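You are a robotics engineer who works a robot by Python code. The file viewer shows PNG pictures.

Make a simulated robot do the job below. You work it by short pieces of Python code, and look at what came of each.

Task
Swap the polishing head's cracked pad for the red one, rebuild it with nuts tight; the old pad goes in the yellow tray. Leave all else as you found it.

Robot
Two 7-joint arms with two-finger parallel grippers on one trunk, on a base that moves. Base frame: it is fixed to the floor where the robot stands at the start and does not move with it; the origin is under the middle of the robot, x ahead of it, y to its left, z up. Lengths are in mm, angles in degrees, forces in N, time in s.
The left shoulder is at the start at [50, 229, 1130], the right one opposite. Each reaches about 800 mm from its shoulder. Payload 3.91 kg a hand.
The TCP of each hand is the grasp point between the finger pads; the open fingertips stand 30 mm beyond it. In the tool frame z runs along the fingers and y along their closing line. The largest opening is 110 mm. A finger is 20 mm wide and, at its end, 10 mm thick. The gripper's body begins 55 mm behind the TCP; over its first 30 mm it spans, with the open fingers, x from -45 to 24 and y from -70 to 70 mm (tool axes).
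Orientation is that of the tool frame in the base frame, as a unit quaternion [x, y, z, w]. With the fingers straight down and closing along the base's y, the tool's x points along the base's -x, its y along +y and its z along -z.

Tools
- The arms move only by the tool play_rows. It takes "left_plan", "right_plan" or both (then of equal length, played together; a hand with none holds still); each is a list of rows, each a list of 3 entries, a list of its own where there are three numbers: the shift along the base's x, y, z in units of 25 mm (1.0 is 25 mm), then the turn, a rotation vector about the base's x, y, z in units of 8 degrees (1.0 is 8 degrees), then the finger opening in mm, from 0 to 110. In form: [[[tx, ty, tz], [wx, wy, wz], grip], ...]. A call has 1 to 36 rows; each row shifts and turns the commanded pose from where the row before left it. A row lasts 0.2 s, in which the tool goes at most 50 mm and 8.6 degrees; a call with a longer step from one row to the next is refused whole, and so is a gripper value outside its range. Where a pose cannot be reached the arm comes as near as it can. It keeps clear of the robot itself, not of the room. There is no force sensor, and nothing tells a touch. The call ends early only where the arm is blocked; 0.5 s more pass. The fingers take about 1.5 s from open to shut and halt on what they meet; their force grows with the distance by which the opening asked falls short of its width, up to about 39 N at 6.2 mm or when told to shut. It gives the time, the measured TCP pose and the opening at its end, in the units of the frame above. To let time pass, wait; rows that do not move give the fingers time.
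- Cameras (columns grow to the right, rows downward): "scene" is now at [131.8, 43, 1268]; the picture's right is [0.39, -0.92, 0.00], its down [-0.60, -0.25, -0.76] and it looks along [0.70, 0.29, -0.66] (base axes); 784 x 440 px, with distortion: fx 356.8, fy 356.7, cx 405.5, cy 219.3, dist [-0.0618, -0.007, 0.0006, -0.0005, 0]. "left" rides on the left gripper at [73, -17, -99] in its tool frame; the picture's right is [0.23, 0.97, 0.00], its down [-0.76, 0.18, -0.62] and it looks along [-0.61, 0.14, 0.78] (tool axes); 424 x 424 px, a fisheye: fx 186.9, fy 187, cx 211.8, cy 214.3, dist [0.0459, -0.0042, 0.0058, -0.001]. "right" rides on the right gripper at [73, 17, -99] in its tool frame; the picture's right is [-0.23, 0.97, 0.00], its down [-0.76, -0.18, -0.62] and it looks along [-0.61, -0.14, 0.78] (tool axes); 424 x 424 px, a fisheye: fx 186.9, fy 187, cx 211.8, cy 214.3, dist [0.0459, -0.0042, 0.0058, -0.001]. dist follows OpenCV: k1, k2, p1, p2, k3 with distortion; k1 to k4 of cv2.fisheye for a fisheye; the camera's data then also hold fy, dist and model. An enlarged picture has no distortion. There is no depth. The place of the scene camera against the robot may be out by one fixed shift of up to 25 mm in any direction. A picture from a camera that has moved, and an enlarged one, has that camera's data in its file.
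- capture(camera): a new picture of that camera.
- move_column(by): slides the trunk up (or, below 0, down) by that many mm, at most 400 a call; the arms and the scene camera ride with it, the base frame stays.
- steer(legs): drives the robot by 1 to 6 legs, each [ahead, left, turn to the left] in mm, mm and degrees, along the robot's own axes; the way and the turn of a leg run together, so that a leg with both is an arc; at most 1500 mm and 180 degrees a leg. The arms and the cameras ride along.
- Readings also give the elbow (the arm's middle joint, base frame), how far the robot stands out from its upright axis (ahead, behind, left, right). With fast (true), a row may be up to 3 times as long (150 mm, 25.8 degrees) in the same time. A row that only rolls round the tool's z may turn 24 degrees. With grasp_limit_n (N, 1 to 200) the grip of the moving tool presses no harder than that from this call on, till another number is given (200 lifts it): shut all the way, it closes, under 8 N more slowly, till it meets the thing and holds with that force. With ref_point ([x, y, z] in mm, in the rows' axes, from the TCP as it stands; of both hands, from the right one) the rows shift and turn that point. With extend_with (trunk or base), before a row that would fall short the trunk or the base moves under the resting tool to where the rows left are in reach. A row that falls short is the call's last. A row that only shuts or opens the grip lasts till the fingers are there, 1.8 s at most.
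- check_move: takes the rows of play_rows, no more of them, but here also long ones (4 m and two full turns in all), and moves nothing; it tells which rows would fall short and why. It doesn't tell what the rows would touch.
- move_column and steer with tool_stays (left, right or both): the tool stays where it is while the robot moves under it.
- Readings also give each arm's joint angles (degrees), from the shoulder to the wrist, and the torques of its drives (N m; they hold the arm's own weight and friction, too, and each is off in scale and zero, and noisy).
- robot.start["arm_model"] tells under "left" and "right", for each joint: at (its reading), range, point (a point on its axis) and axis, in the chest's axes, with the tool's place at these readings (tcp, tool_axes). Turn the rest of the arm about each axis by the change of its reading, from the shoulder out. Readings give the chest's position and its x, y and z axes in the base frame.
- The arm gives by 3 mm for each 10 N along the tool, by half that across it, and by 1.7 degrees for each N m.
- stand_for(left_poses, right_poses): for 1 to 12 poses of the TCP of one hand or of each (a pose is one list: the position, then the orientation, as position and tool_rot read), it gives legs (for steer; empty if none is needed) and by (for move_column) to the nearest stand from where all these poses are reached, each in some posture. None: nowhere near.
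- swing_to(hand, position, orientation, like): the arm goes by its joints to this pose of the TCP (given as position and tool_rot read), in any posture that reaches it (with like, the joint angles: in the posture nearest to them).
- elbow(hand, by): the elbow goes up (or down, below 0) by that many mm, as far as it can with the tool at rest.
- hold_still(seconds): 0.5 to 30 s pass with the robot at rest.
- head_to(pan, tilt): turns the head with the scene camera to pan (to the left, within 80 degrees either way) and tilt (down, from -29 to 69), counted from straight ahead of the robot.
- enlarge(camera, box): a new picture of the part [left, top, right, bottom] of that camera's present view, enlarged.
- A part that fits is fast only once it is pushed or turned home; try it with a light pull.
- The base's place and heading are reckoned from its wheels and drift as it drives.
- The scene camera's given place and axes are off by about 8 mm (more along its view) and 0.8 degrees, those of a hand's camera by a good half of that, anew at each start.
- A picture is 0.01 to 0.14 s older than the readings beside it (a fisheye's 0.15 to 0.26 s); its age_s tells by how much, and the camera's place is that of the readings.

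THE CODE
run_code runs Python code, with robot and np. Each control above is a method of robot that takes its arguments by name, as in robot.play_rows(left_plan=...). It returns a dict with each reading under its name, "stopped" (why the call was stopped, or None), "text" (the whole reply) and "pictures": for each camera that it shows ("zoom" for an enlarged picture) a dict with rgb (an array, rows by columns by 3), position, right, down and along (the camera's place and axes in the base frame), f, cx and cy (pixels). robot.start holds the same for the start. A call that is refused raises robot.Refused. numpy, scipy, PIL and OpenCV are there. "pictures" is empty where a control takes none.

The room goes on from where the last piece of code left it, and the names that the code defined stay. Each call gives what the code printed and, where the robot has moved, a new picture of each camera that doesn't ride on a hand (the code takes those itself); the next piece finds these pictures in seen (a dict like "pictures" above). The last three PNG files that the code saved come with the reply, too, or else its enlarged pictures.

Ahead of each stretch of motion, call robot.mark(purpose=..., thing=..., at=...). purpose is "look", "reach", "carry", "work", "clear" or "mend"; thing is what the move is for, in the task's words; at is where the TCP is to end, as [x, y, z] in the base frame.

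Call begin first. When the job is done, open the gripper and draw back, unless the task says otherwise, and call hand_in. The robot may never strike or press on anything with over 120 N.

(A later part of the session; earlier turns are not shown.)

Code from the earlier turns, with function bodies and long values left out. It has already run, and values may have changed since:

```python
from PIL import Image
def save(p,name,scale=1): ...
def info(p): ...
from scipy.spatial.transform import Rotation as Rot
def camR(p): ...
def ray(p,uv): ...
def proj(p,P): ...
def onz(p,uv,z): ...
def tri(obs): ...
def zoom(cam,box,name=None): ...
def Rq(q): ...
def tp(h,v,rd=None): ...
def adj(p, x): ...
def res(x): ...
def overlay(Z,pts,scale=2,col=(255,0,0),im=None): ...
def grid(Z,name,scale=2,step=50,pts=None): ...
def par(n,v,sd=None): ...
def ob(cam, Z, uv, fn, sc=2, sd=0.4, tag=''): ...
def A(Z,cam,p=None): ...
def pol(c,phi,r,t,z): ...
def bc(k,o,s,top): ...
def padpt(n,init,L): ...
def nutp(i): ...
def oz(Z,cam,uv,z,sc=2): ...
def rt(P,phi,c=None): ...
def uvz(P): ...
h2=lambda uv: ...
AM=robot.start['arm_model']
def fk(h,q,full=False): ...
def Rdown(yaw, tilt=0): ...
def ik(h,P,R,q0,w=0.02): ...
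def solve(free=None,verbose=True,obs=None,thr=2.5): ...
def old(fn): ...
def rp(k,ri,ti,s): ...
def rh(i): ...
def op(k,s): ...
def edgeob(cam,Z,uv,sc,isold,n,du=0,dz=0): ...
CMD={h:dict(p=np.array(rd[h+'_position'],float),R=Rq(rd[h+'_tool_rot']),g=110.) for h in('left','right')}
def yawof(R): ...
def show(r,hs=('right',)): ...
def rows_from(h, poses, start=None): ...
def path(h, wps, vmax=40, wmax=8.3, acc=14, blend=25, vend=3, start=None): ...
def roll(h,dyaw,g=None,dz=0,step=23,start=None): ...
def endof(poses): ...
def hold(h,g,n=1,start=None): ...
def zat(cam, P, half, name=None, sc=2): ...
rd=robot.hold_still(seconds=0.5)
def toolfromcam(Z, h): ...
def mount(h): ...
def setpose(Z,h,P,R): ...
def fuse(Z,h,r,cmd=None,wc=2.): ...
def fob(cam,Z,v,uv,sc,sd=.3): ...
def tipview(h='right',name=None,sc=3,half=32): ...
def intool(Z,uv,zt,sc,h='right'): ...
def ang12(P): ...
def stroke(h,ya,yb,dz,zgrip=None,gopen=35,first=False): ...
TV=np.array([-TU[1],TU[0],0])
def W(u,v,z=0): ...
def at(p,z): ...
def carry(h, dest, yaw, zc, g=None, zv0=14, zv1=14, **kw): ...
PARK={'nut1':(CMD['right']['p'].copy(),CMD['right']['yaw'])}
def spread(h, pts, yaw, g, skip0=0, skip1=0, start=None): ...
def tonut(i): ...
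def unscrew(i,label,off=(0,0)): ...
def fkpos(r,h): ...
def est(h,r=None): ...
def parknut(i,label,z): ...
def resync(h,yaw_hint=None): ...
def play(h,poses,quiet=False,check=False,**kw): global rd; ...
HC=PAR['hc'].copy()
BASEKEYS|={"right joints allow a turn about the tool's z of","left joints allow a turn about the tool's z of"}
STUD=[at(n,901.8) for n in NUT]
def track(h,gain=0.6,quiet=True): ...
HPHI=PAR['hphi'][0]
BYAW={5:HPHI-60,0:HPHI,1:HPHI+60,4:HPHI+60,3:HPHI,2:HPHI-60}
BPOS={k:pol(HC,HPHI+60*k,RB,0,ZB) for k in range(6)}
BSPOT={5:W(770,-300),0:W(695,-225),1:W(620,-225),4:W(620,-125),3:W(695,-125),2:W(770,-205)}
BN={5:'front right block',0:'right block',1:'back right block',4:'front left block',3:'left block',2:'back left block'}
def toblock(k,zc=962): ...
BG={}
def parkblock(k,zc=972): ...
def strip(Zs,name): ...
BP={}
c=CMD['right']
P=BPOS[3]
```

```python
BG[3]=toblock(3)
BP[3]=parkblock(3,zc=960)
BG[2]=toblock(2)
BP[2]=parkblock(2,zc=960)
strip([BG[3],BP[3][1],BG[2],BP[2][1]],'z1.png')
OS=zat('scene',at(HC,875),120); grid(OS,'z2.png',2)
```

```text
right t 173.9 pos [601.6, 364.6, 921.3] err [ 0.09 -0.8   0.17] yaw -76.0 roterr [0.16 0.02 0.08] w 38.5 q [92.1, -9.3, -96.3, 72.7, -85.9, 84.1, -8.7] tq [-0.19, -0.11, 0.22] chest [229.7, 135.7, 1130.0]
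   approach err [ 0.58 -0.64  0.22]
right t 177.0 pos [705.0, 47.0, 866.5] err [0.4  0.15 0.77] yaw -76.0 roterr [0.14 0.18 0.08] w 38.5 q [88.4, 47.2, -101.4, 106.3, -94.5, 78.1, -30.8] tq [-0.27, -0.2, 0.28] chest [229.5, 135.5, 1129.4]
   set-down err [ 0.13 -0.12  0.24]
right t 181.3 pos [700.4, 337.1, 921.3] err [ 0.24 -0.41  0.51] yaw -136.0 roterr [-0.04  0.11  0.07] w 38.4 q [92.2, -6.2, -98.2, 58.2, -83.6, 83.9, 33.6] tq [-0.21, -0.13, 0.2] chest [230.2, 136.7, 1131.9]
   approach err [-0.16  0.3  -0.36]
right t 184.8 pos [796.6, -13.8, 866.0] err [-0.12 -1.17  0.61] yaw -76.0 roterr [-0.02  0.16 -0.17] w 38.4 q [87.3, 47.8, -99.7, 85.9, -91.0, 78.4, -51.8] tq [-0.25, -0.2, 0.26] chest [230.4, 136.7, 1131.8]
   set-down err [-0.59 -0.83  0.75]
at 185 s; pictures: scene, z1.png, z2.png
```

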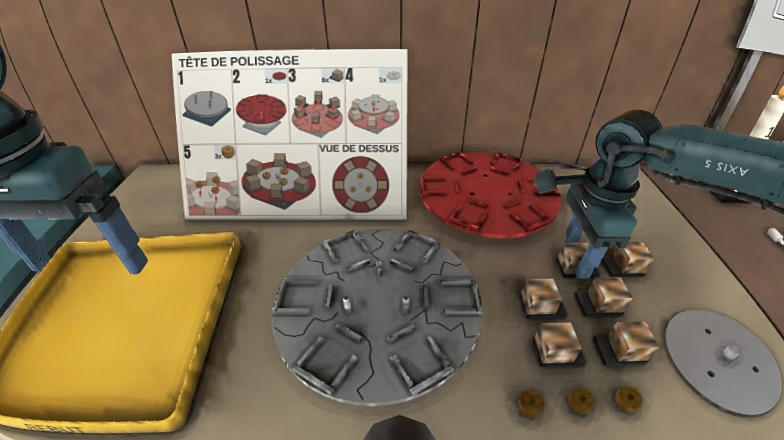

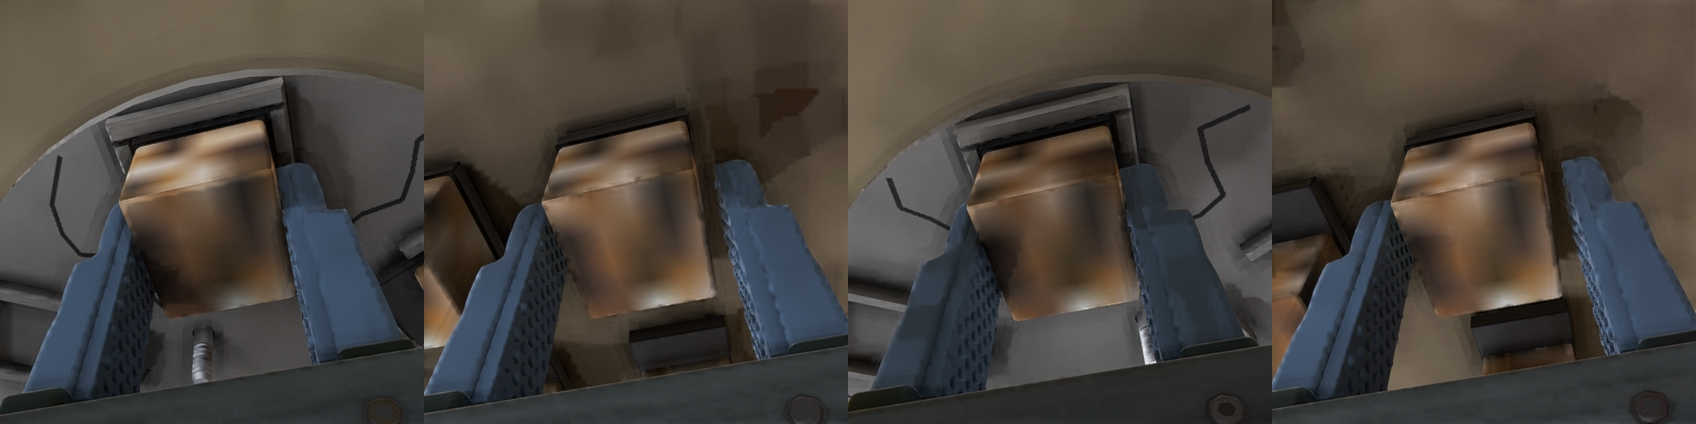

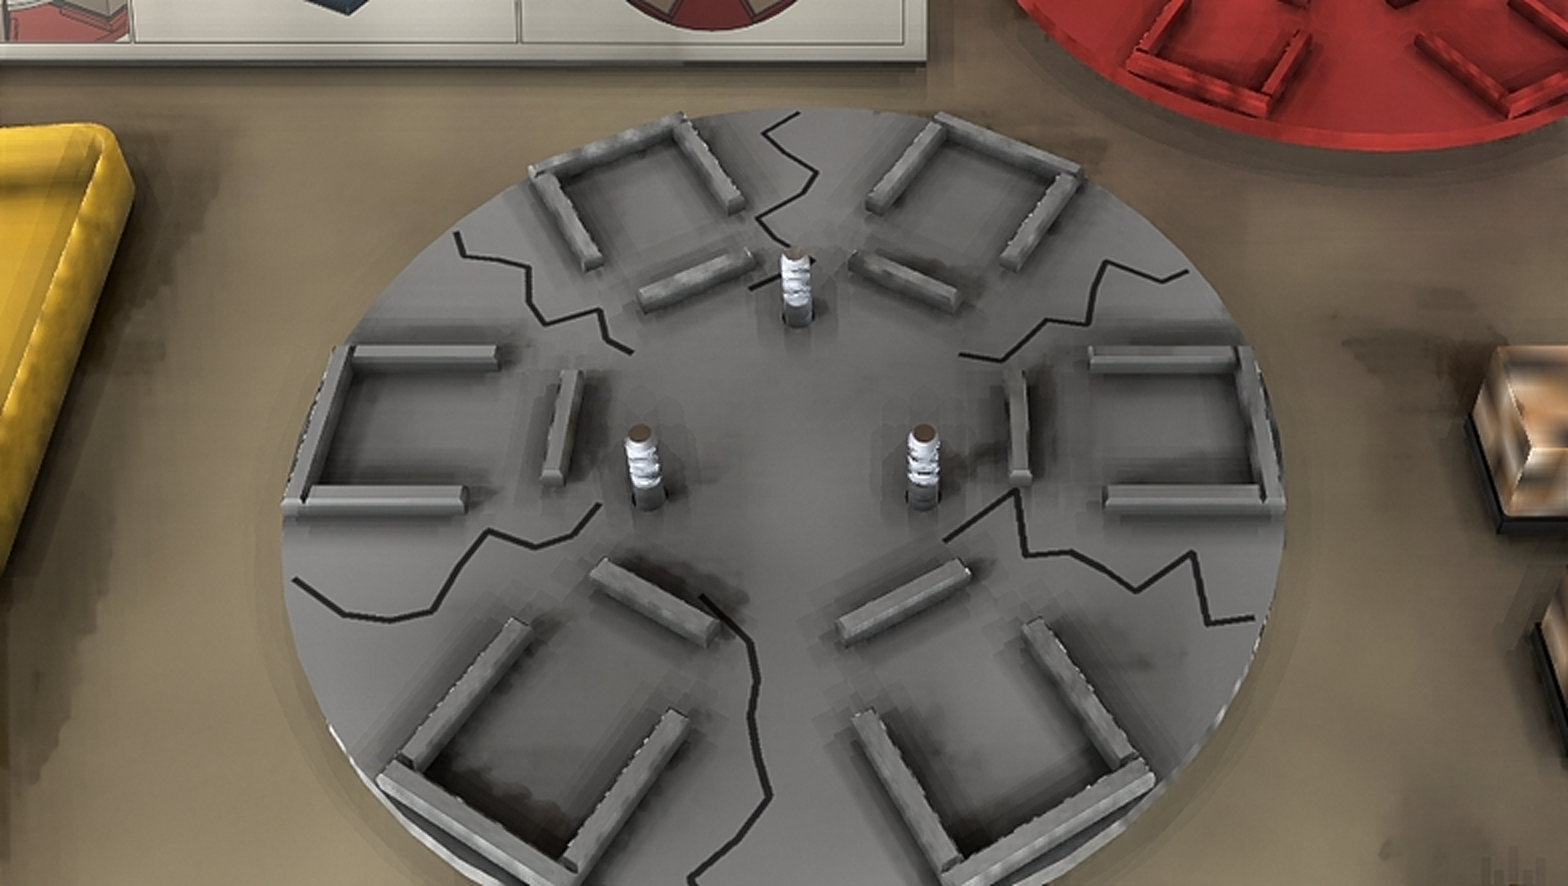

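```python
LT=zoom('left',[145,45,385,255]); fuse(LT,'left',rd); grid(LT,'z1.png',3)
ST=zoom('scene',[0,220,260,440]); grid(ST,'z2.png',2)
resync('left',14)
for k,yaw in((3,14),(4,74),(4,-106),(2,-46),(2,134)):
    P=pol(HC,HPHI+60*k,95,0,906)
    ps=path('left',spread('left',[at(P,960),P],yaw,84,0,1)); print(k,yaw,len(ps)); play('left',ps,check=True)
```

```text
resync left [ 507.45  546.4  1012.45] 13.66734468753455
3 14 10
left hand would fall short: row 9 (row 9: joint 1, 2 at its end (1 is at the shoulder); short by 12.0 mm and 0.0 degrees; another posture of the arm reaches the last pose; with extend_with the robot looks for a place from which the rows are in reach)
4 74 12
left hand would fall short: row 9, 10, 11 (row 9: joint 1, 2 at its end (1 is at the shoulder); short by 15.0 mm and 3.0 degrees; another posture of the arm reaches the last pose; with extend_with the robot looks for a place from which the rows are in reach)
4 -106 19
left hand would fall short: row 16, 17, 18 (row 16: joint 1, 2 at its end (1 is at the shoulder); short by 17.0 mm and 6.0 degrees; another posture of the arm reaches the last pose; with extend_with the robot looks for a place from which the rows are in reach)
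2 -46 12
left hand would fall short: row 7, 8, 9, 10, 11 (row 7: joint 1, 2 at its end (1 is at the shoulder); short by 4.0 mm and 1.0 degrees; another posture of the arm reaches the last pose; with extend_with the robot looks for a place from which the rows are in reach)
2 134 19
left hand would fall short: row 13, 14, 15, 16, 17, 18 (row 13: joint 1, 2 at its end (1 is at the shoulder); short by 13.0 mm and 5.0 degrees; another posture of the arm reaches the last pose; with extend_with the robot looks for a place from which the rows are in reach)
at 185 s; pictures: scene, z1.png, z2.png
```

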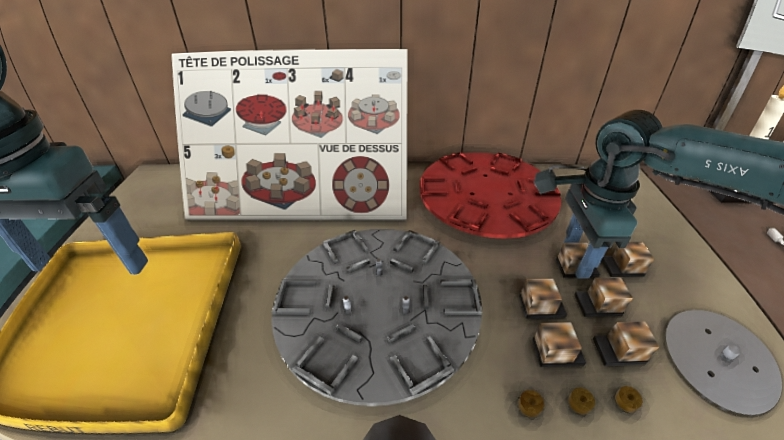

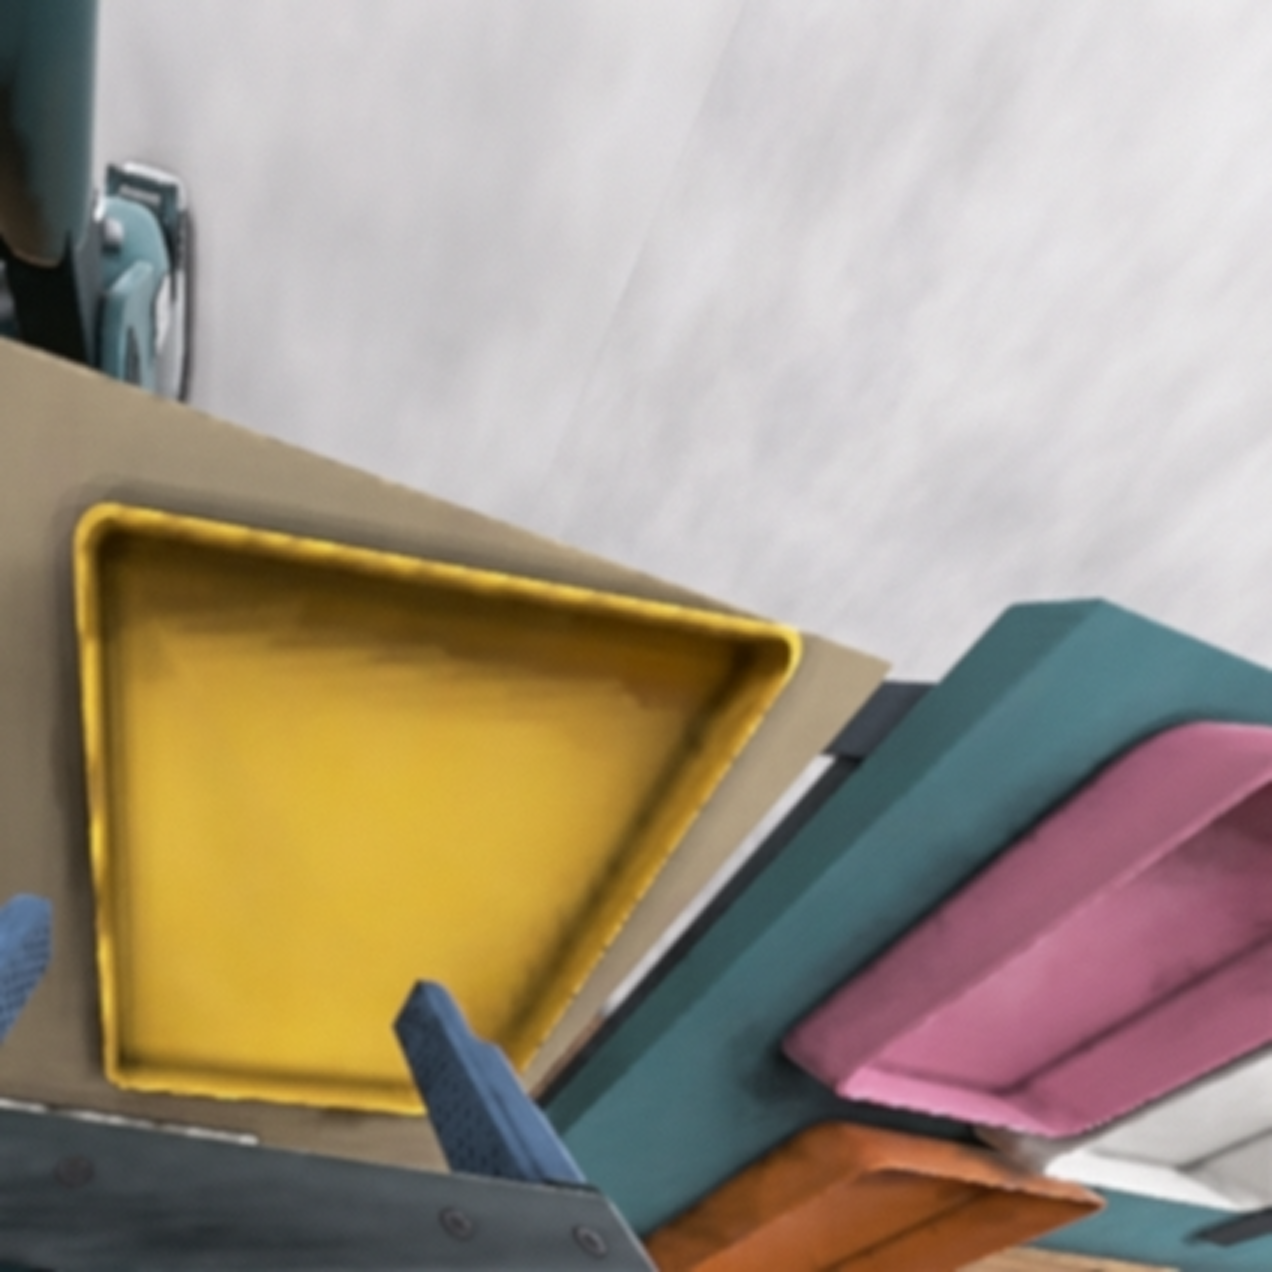

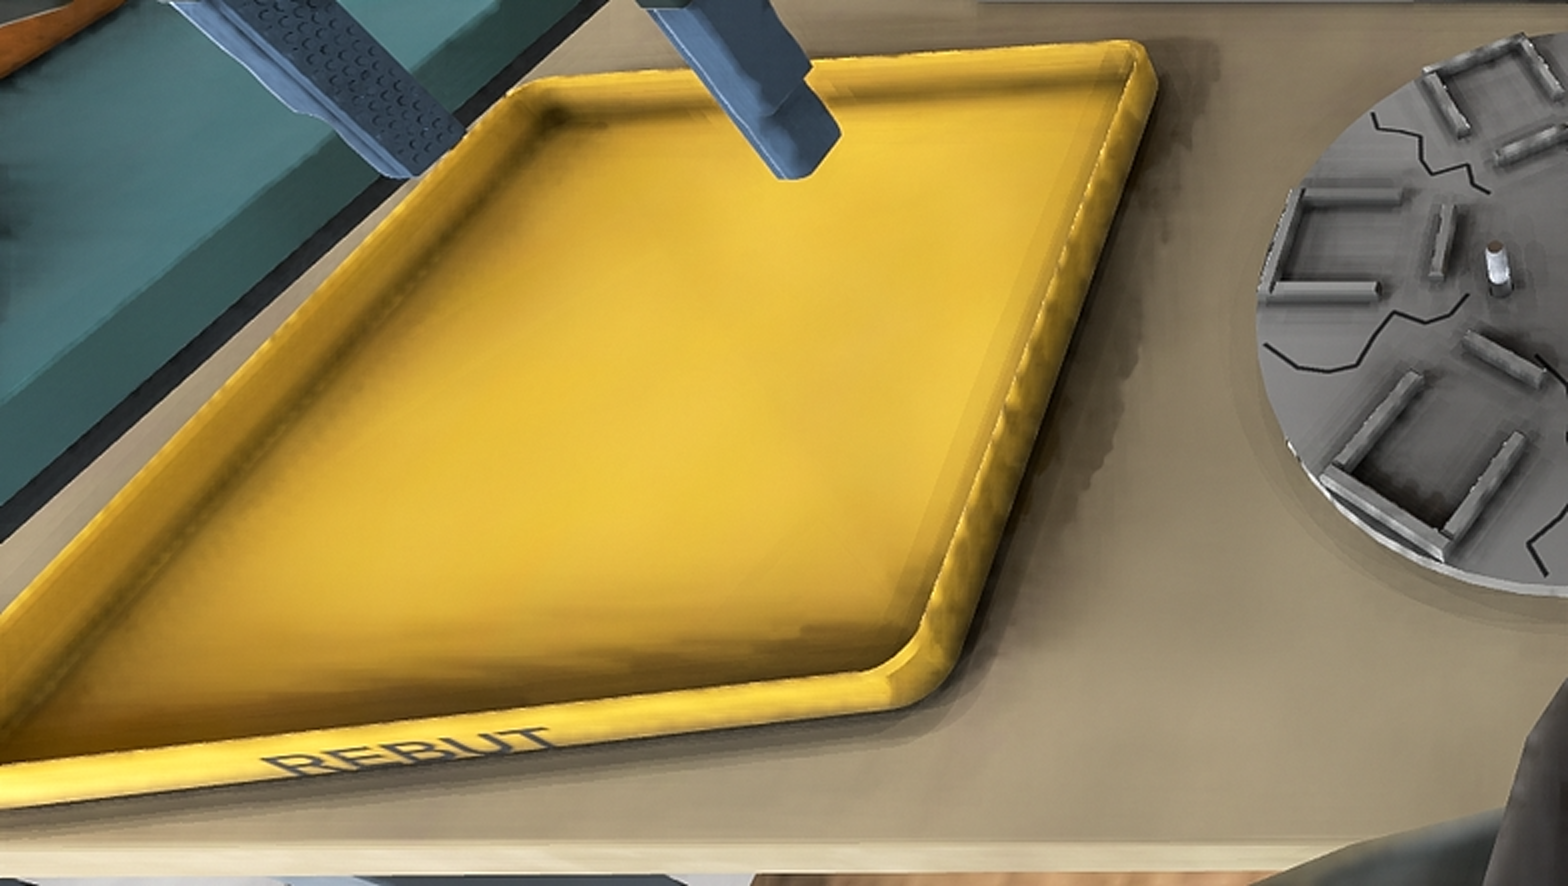

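```python
for z in (843,848,853):
    print(z,'scene right/front/far/left',uvz(oz(ST,'scene',[(1135,65),(920,620),(860,671),(0,762),(600,75),(1100,41),(500,102),(0,613)],z))[:,:2].round(0).tolist())
    print(z,'left ',uvz(oz(LT,'left',[(116,1050),(100,570),(130,530),(760,640),(410,1114),(130,1090),(530,1065),(797,665)],z,3))[:,:2].round(0).tolist())
C=np.array(rd['chest axes']).T; CP=np.array(rd['chest position'])
def ikw(h,P,yaw,q0,w=.02): return ik(h,C.T@(np.array(P)-CP),C.T@Rdown(yaw),np.array(q0,float),w)
qn=np.array(rd['right_joint angles'])
print(AM['left']['axis'],AM['right']['axis'])
for q0 in ([90,20,95,100,90,-80,0],[90,20,95,100,90,80,0],[90,20,-95,100,-90,80,0],[60,40,-60,100,110,-80,0],[30,60,-30,110,110,-80,0],[10,10,-10,100,0,-10,0]):
    for k,yaw in((4,74),(3,14)):
        q,e=ikw('left',pol(HC,HPHI+60*k,95,0,906),yaw,q0); print(q0,k,q.round(0),round(e,1),'elbow',fk('left',q,True)[2][3].round(0))
```

```text
843 scene right/front/far/left [[813.0, 356.0], [540.0, 330.0], [525.0, 341.0], [500.0, 592.0], [805.0, 628.0], [831.0, 382.0], [785.0, 664.0], [544.0, 641.0]]
843 left  [[795.0, 354.0], [538.0, 330.0], [524.0, 341.0], [496.0, 609.0], [811.0, 596.0], [835.0, 367.0], [740.0, 660.0], [499.0, 632.0]]
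848 scene right/front/far/left [[808.0, 353.0], [539.0, 327.0], [523.0, 338.0], [499.0, 586.0], [800.0, 621.0], [826.0, 378.0], [780.0, 657.0], [542.0, 634.0]]
848 left  [[791.0, 354.0], [538.0, 331.0], [524.0, 342.0], [497.0, 605.0], [806.0, 592.0], [830.0, 368.0], [736.0, 655.0], [500.0, 628.0]]
853 scene right/front/far/left [[802.0, 350.0], [537.0, 324.0], [521.0, 335.0], [497.0, 579.0], [795.0, 615.0], [820.0, 374.0], [776.0, 649.0], [540.0, 627.0]]
853 left  [[786.0, 355.0], [538.0, 332.0], [525.0, 343.0], [498.0, 600.0], [801.0, 588.0], [824.0, 368.0], [733.0, 650.0], [501.0, 623.0]]
[[0.0, -1.0, 0.0], [0.9265, 0.0, -0.3763], [-0.173, -0.8881, -0.4259], [0.07, 0.4202, -0.9047], [-0.7685, 0.601, 0.2197], [-0.6161, -0.7877, -0.0002], [-0.0005, 0.0002, 1.0]] [[0.0, -1.0, 0.0], [0.2026, 0.0, -0.9793], [0.9636, -0.1779, 0.1994], [-0.2426, -0.2693, 0.932], [0.1539, 0.9378, 0.3111], [-0.9868, 0.162, 0.0], [0.0, 0.0002, -1.0]]
[90, 20, 95, 100, 90, -80, 0] 4 [  68.  -23.  147.    2.  164. -115.   83.] 272.5 elbow [ 312.  118. -125.]
[90, 20, 95, 100, 90, -80, 0] 3 [  73.  -23.  147.    2.  164. -115.   20.] 215.9 elbow [323. 118. -98.]
[90, 20, 95, 100, 90, 80, 0] 4 [125. -23. 147. 124.  83.  76. 159.] 159.5 elbow [297. 118. 152.]
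[90, 20, 95, 100, 90, 80, 0] 3 [120. -23. 147.  94.  65.  74. 132.] 109.9 elbow [310. 118. 128.]
[90, 20, -95, 100, -90, 80, 0] 4 [ 92.  32. -99. 124. -93.  82. -28.] 0.0 elbow [323. 377.   6.]
[90, 20, -95, 100, -90, 80, 0] 3 [  92.   38.  -99.  111.  -91.   82. -107.] 0.0 elbow [306. 404.   6.]
[60, 40, -60, 100, 110, -80, 0] 4 [  60.   29.  -67.  124.   72. -110.  147.] 0.0 elbow [ 297.  361. -134.]
[60, 40, -60, 100, 110, -80, 0] 3 [  69.   37.  -72.  111.   76. -100.   70.] 0.0 elbow [296. 399. -86.]
[30, 60, -30, 110, 110, -80, 0] 4 [  55.   26.  -62.  124.   68. -115.  145.] 0.0 elbow [ 289.  351. -156.]
[30, 60, -30, 110, 110, -80, 0] 3 [  56.   31.  -55.  111.   66. -113.   66.] 0.0 elbow [ 283.  374. -145.]
[10, 10, -10, 100, 0, -10, 0] 4 [  -5.  -23.  -27.  134.  -34. -115.   62.] 69.4 elbow [  42.  100. -282.]
[10, 10, -10, 100, 0, -10, 0] 3 [  54.   30.  -52.  111.   64. -115.   65.] 0.0 elbow [ 280.  368. -155.]
at 185 s; pictures: none, as the robot has not moved
```

```python
TRAY=W(663.4,494.6)
G3=pol(HC,HPHI+180,95,0,905.8)
qc=np.array(rd['left_joint angles'])
for zh in (975,1000):
  for q0 in ([80,38,-85,111,83,-90,72],[95,38,-99,111,85,-82,72]):
    q,e=ikw('left',at(G3,zh),HPHI+90,q0); print(zh,q.round(0),e)
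    T=[]
    for s in np.linspace(0,1,7):
        P,R,pts=fk('left',qc+(q-qc)*s,True); T.append(np.r_[uvz(CP+C@P)[0],np.degrees(np.arccos(-R[2,2])),uvz(CP+C@pts[3])[0]])
    print(np.array(T).round(0))
for yaw in (-25,65):
    P=pol(TRAY,yaw+90,95,0,862); q2,e=ikw('left',P,yaw,q); print(yaw,uvz(P),q2.round(0),e)
```

```text
975 [ 87.  38. -81. 111.  91. -98.  73.] 0.0017733802572384798
code54:9: RuntimeWarning: invalid value encountered in arccos
  P,R,pts=fk('left',qc+(q-qc)*s,True); T.append(np.r_[uvz(CP+C@P)[0],np.degrees(np.arccos(-R[2,2])),uvz(CP+C@pts[3])[0]])
[[ 625.  409. 1013.    0.  383.  577. 1264.]
 [ 612.  455. 1000.    7.  335.  605. 1208.]
 [ 611.  449.  968.   15.  328.  616. 1138.]
 [ 628.  399.  944.   22.  365.  606. 1078.]
 [ 649.  325.  940.   23.  432.  578. 1050.]
 [ 663.  252.  953.   16.  507.  535. 1066.]
 [ 672.  201.  975.   nan  565.  479. 1123.]]
975 [ 99.  38. -95. 111.  97. -88.  72.] 0.0020836984400703315
[[ 625.  409. 1013.    0.  383.  577. 1264.]
 [ 613.  453.  999.    8.  332.  606. 1209.]
 [ 615.  439.  968.   18.  328.  616. 1138.]
 [ 634.  380.  947.   26.  370.  606. 1082.]
 [ 653.  301.  947.   27.  441.  578. 1065.]
 [ 662.  233.  959.   18.  514.  535. 1097.]
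 [ 672.  201.  975.   nan  561.  481. 1170.]]
1000 [  90.   38.  -79.  110.   94. -100.   73.] 0.002379131769745709
[[ 625.  409. 1013.    0.  383.  577. 1264.]
 [ 612.  454. 1003.    7.  334.  606. 1208.]
 [ 612.  448.  976.   16.  329.  616. 1138.]
 [ 630.  398.  955.   23.  367.  606. 1078.]
 [ 651.  325.  956.   24.  435.  578. 1053.]
 [ 665.  252.  974.   16.  510.  534. 1073.]
 [ 672.  201. 1000.   nan  567.  478. 1135.]]
1000 [101.  38. -93. 110. 100. -91.  72.] 0.002674630186806633
[[ 625.  409. 1013.    0.  383.  577. 1264.]
 [ 613.  452. 1003.    9.  332.  606. 1209.]
 [ 616.  439.  976.   19.  328.  616. 1138.]
 [ 636.  380.  959.   27.  371.  606. 1083.]
 [ 655.  302.  963.   27.  443.  578. 1069.]
 [ 664.  234.  980.   18.  516.  535. 1104.]
 [ 672.  201. 1000.   nan  560.  480. 1182.]]
-25 [[723.19 568.43 862.  ]] [  88.   70. -102.   78.   92.  -76.  -31.] 0.022514716433864934
65 [[589.57 554.39 862.  ]] [  90.   94. -105.  110.   85.  -76.   67.] 0.008800187616062813
at 185 s; pictures: none, as the robot has not moved
```

```python
YL=HPHI+90
robot.mark(purpose='reach',thing='cracked pad',at=G3.tolist())
rd=robot.swing_to(hand='left',position=at(G3,990).tolist(),orientation=Rot.from_matrix(Rdown(YL)).as_quat().tolist(),like=[92,38,-85,111,93,-94,73])
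CMD['left'].update(p=at(G3,990),R=Rdown(YL),yaw=YL); show(rd,('left','right')); print([k for k in rd if k not in BASEKEYS])
e=track('left',0.6,False)
ps=path('left',[(at(G3,925),YL,82)],vmax=25)
play('left',ps+hold('left',82,2,endof(ps))); est('left')
LG=zat('left',at(G3,875),85); fuse(LG,'left',rd,CMD['left']['p'],1)
def ribpts(c,phi,z,ks=range(6)):
    P=[]
    for k in ks:
        for r_,t in((130.9,26.5),(84,26.5),(59.1,17.4),(65,17.4)):
            for s_ in(-1,1): P.append(pol(c,phi+60*k,r_,s_*t,z))
    return P
Image.fromarray(overlay(A(LG,'left'),ribpts(HC,HPHI,875.2)+STUD,3)).save('z1.png')
SG=zat('scene',at(G3,890),50)
Image.fromarray(overlay(A(SG,'scene'),ribpts(HC,HPHI,875.2)+STUD+[LG['tool'][0]+LG['tool'][1]@[x,s_*41.7,29.3] for x in(-9.8,9.8) for s_ in(-1,1)],2)).save('z2.png')
```

```text
left t 189.8 pos [603.7, 358.7, 990.6] err [0.59 0.78 0.6 ] yaw 14.0 roterr [-0.03  0.23  0.27] w 110.1 q [95.0, 38.4, -86.3, 109.8, 96.2, -95.0, 72.4] tq [-0.12, 0.09, -0.13] chest [230.4, 135.4, 1128.6]
right t 189.8 pos [796.5, -13.8, 866.2] err [ 0.13 -0.67  0.36] yaw -76.0 roterr [-0.07 -0.09  0.24] w 49.6 q [88.6, 47.7, -101.0, 86.0, -90.2, 78.0, -52.2] tq [-0.17, -0.17, 0.22] chest [230.4, 135.4, 1128.6]
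[]
  track [ 0.8   0.51 -0.17]
left t 191.6 pos [603.1, 358.6, 924.4] err [-0.01  0.68 -0.6 ] yaw 14.0 roterr [-0.03  0.23  0.27] w 82.0 q [87.9, 38.8, -90.1, 110.8, 88.2, -89.3, 72.6] tq [-0.04, -0.05, -0.08] chest [230.5, 135.4, 1128.7]
  est err: reading [-0.01  0.68 -0.6 ] cam [-0.48  0.2  -0.4 ] fk [ 0.11  0.17 -0.27]
at 192 s; pictures: scene, z1.png, z2.png
```

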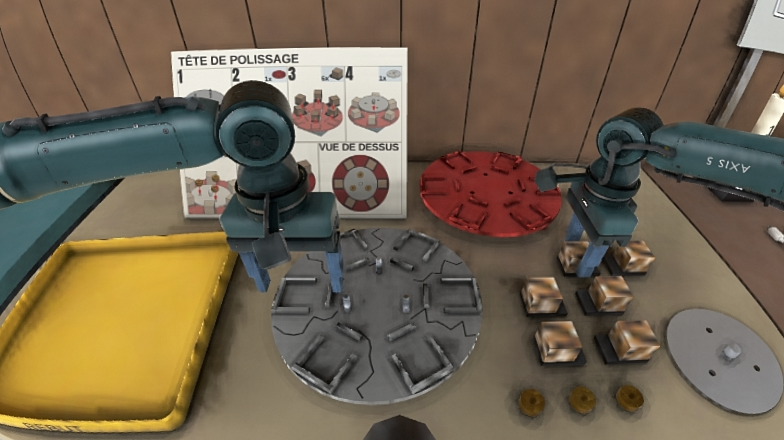

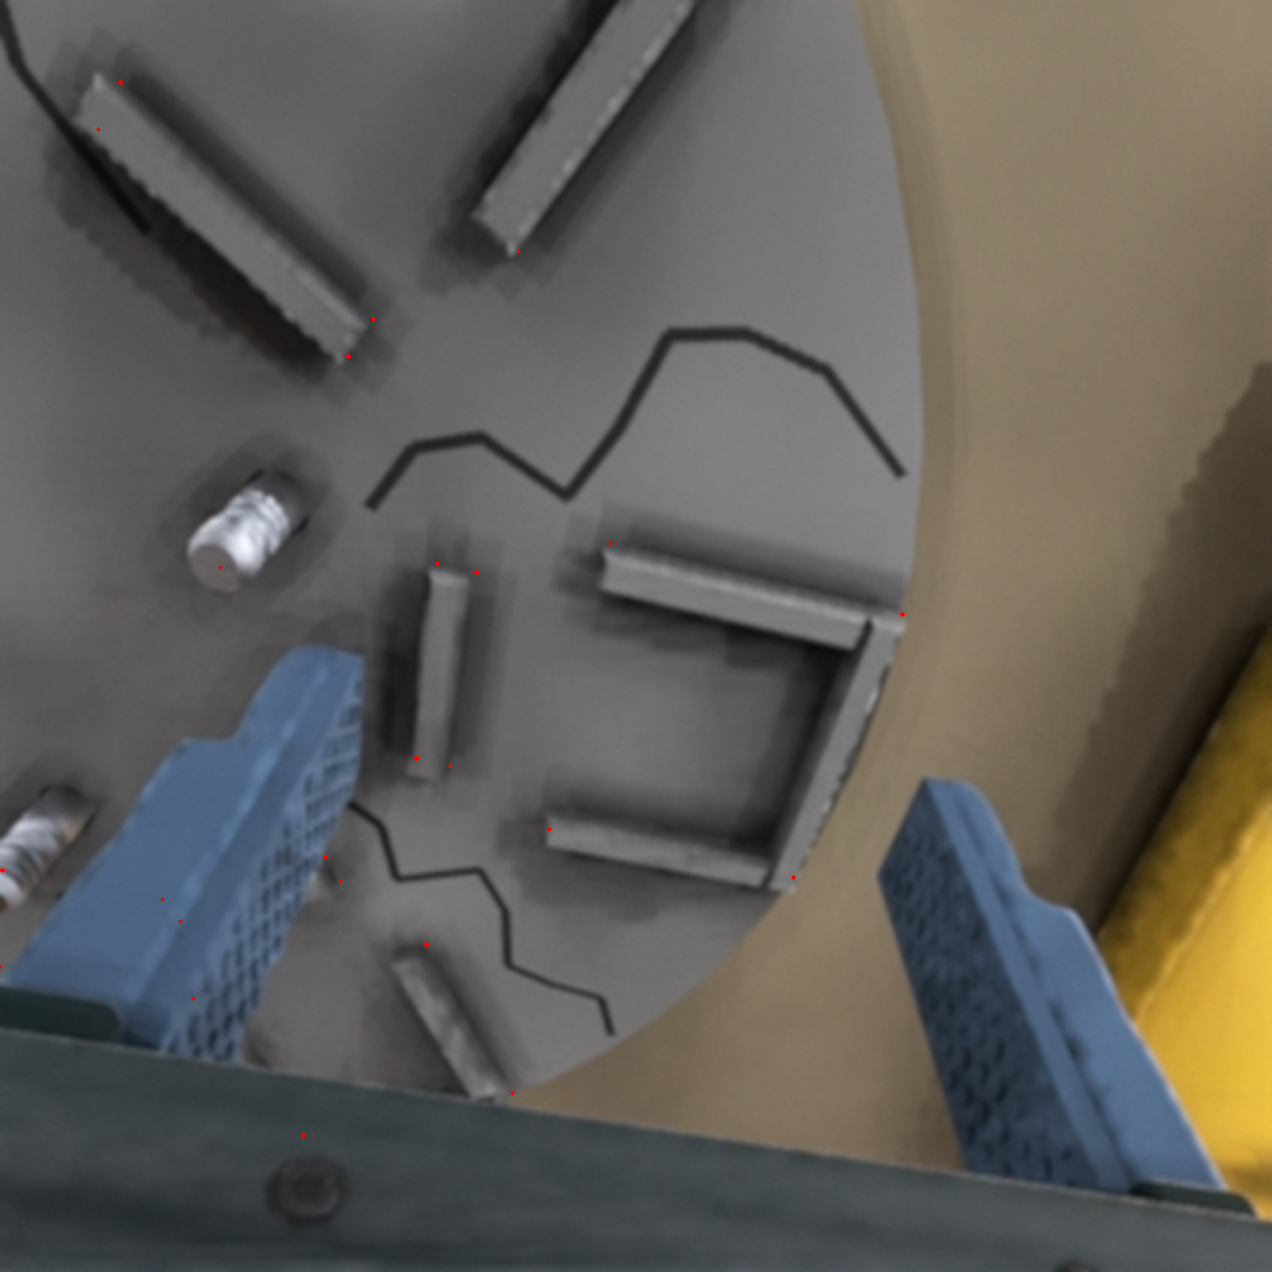

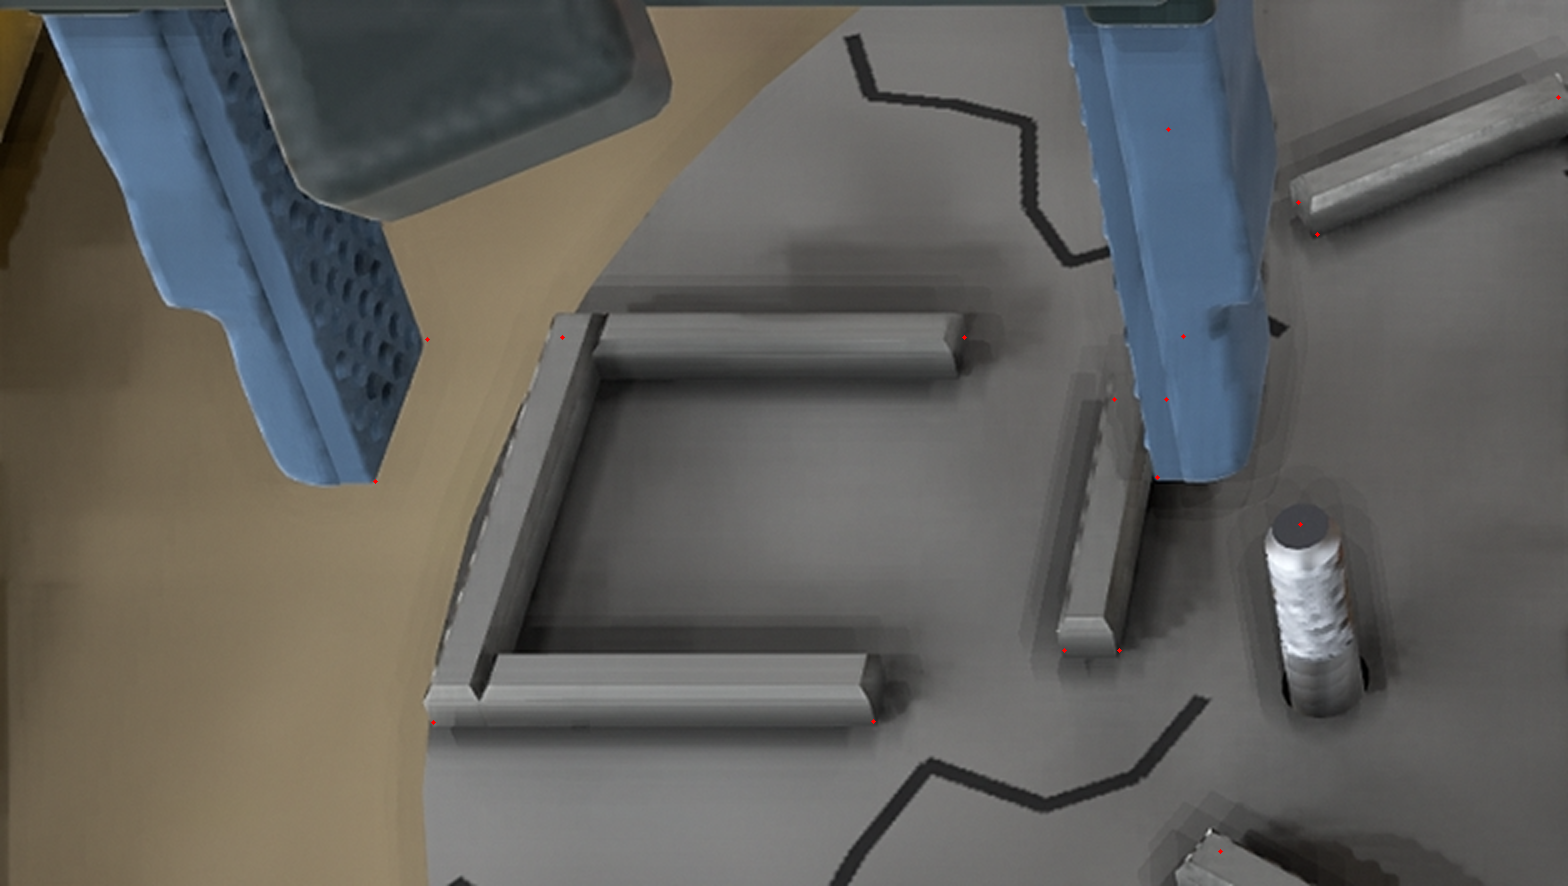

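```python
CMD['left']['p']=LG['tool'][0]
Gt=pol(HC,HPHI+180,95.2,0,904.9)
ps=path('left',[(Gt,YL,78)],vmax=10,acc=6,vend=1.5)
play('left',ps); 
play('left',hold('left',0,2)); est('left')
SG=zat('scene',at(G3,880),45,'z2.png',2)
LG2=zat('left',at(G3,875),60,'z1.png',2); fuse(LG2,'left',rd,CMD['left']['p'],1);
```

```text
left t 193.1 pos [604.2, 356.9, 906.2] err [ 1.13 -1.21  1.3 ] yaw 14.0 roterr [-0.11 -0.01  0.27] w 78.3 q [85.9, 38.6, -91.3, 110.6, 85.6, -87.5, 72.7] tq [-0.05, -0.05, -0.09] chest [230.5, 135.4, 1128.7]
left t 194.1 pos [604.3, 357.2, 906.2] err [ 1.23 -0.91  1.3 ] yaw 14.0 roterr [0.   0.   0.16] w 71.8 q [85.9, 38.6, -91.2, 110.6, 85.6, -87.5, 72.5] tq [-0.07, 0.02, -0.08] chest [230.5, 135.4, 1128.7]
  est err: reading [ 1.23 -0.91  1.3 ] cam [ 0.3  -0.18 -0.71] fk [ 0.96 -0.87  1.14]
at 194 s; pictures: scene, z2.png, z1.png
```

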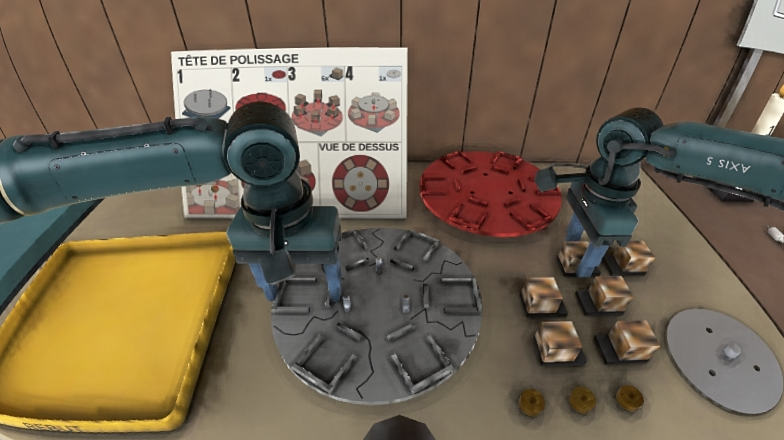

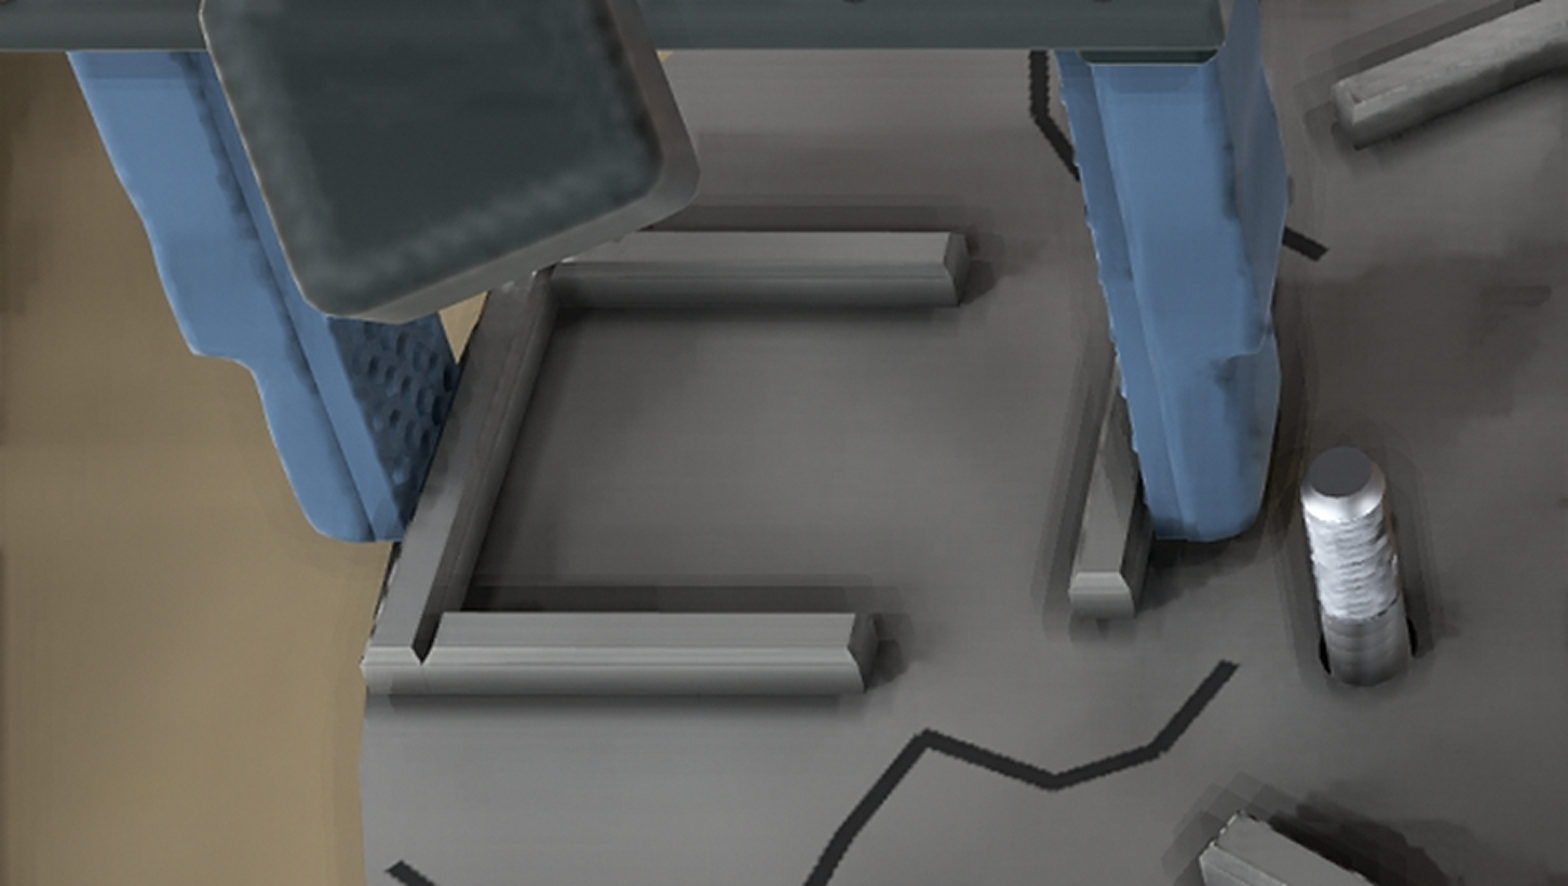

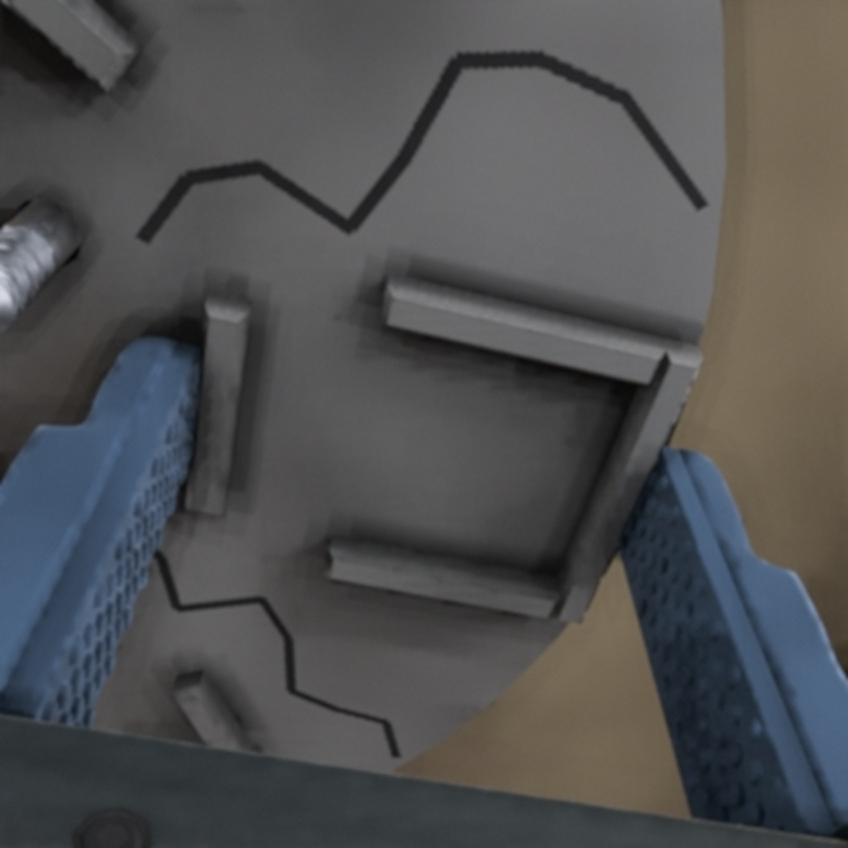

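```python
robot.mark(purpose='carry',thing='cracked pad',at=pol(TRAY,YL+90-39,95,0,862).tolist())
c=CMD['left']
ps=path('left',[(c['p']+[0,0,18],YL,0)],vmax=6,acc=3,vend=3)
play('left',ps+hold('left',0,1,endof(ps))); est('left')
SG=zat('scene',at(HC,885),110,'z2.png',2)
LG3=zat('left',at(G3,893),60,'z1.png',2); fuse(LG3,'left',rd,CMD['left']['p'],1);
```

```text
left t 196.1 pos [602.7, 358.3, 922.9] err [-0.37  0.19  0.  ] yaw 14.0 roterr [0.34 0.04 0.16] w 71.8 q [88.9, 38.5, -91.3, 110.9, 88.4, -88.9, 72.8] tq [0.08, 0.45, -0.04] chest [231.5, 136.5, 1127.8]
  est err: reading [-0.37  0.19  0.  ] cam [ 0.3   0.53 -1.4 ] fk [0.78 0.56 0.72]
at 196 s; pictures: scene, z2.png, z1.png
```

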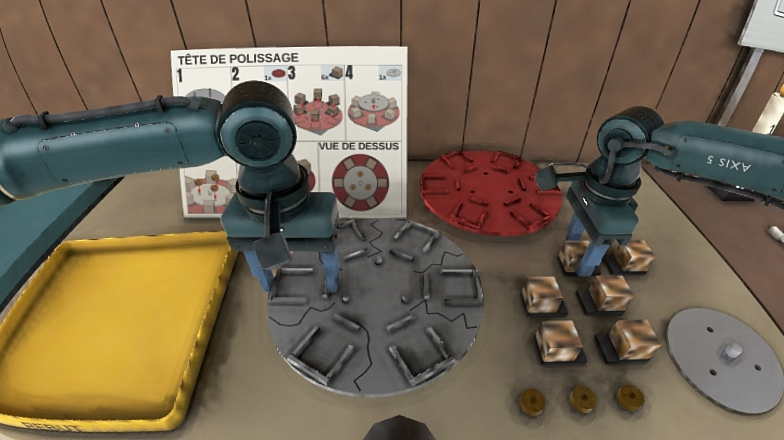

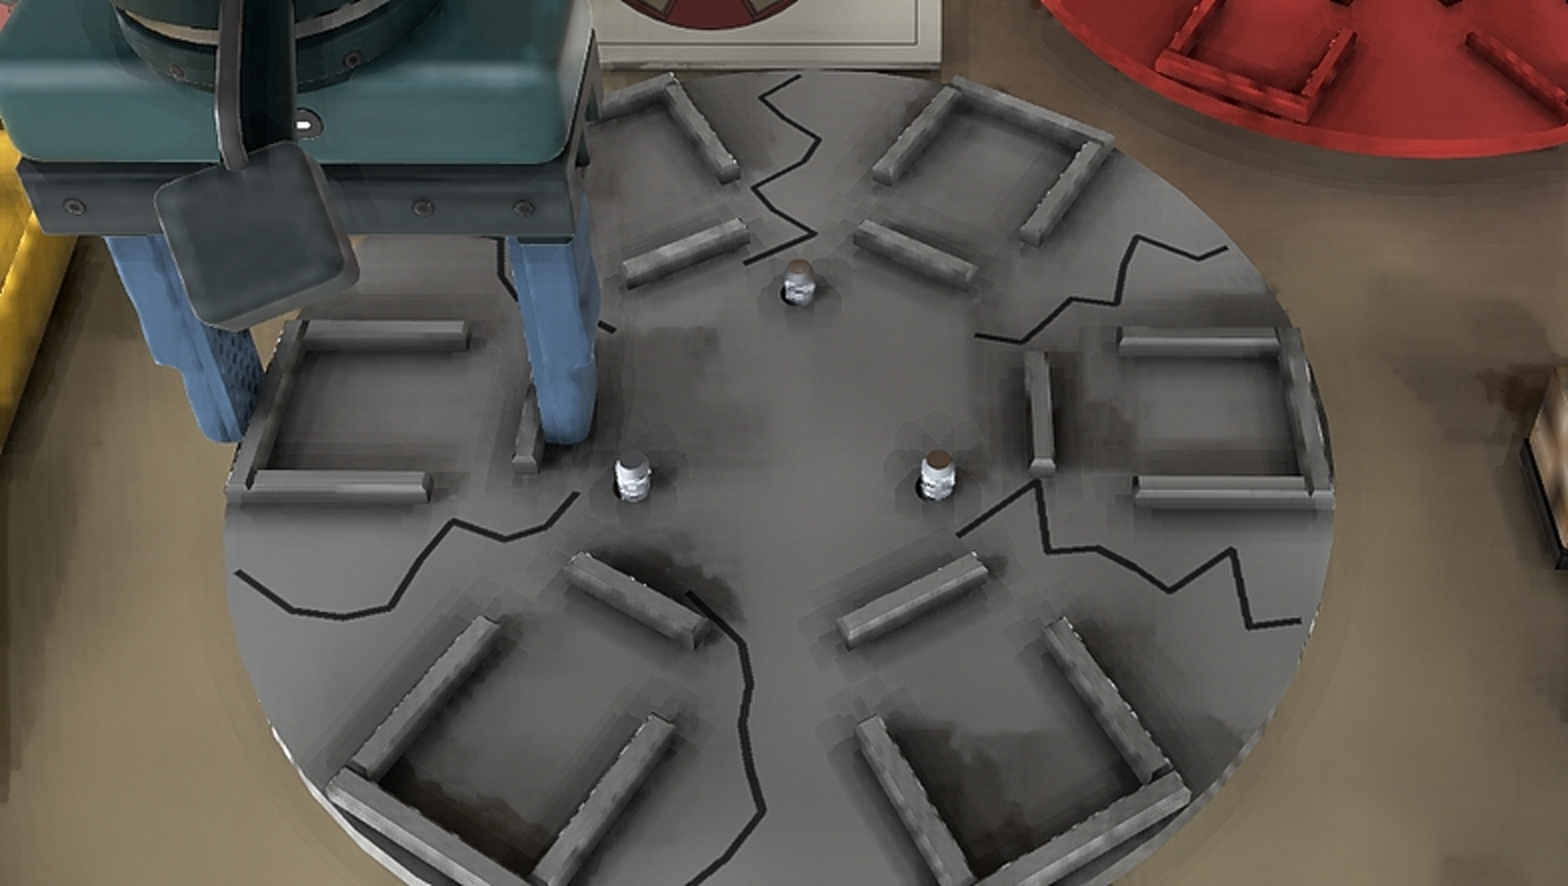

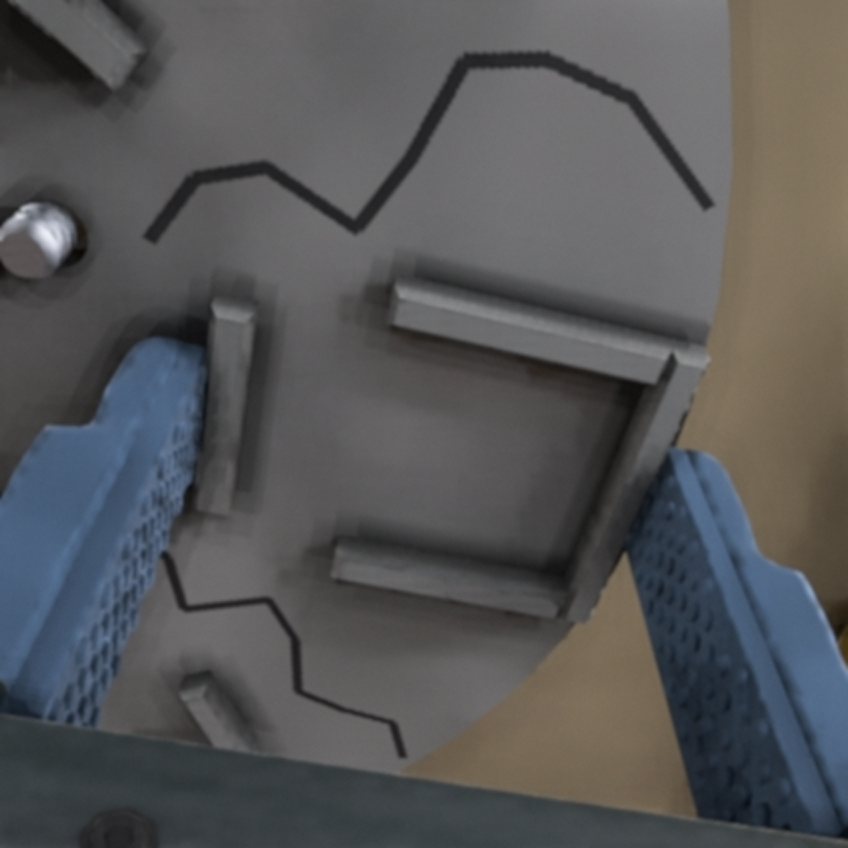

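```python
def padpath(h,off,wps,**kw):
    # waypoints for the pad's centre; off: centre in the level hand frame (yaw-rotated xy)
    c=CMD[h]; rz=lambda y:Rot.from_euler('z',y,degrees=True).as_matrix()
    s=dict(c); s['p']=c['p']+rz(c['yaw'])@off
    return [(p-rz(y)@off,y,g) for p,y,g in path(h,wps,start=s,**kw)]
offL=np.array([0,-95.2,0])
ps1=path('left',[(at(CMD['left']['p'],945),YL,0)],vmax=8,acc=4,vend=8)
play('left',ps1,quiet=True)
ps=padpath('left',offL,[(at(HC,960),YL,0),(at(HC+(TRAY[:2]-HC)*.7,960),YL-30,0),(at(TRAY,925),YL-39,0),(at(TRAY,880),YL-39,0)],vmax=30,acc=8,blend=25,vend=4)
print(len(ps)); play('left',ps,check=True)
play('left',ps+hold('left',0,1,endof(ps))); est('left')
LT2=robot.capture(camera='left')['pictures']['left']; save(LT2,'z1.png',2)
```

```text
19
every row is in reach
left t 202.2 pos [564.6, 726.5, 881.6] err [ 0.29 -0.16  1.6 ] yaw -25.0 roterr [-0.14 -0.09 -0.05] w 71.8 q [80.3, 71.4, -88.1, 79.3, 88.4, -82.2, -30.7] tq [0.36, -0.39, -0.06] chest [229.7, 137.5, 1131.4]
  est err: reading [ 0.29 -0.16  1.6 ] cam [-0.28  0.41 -0.44] fk [-1.25  0.92  0.8 ]
at 202 s; pictures: scene, z1.png
```

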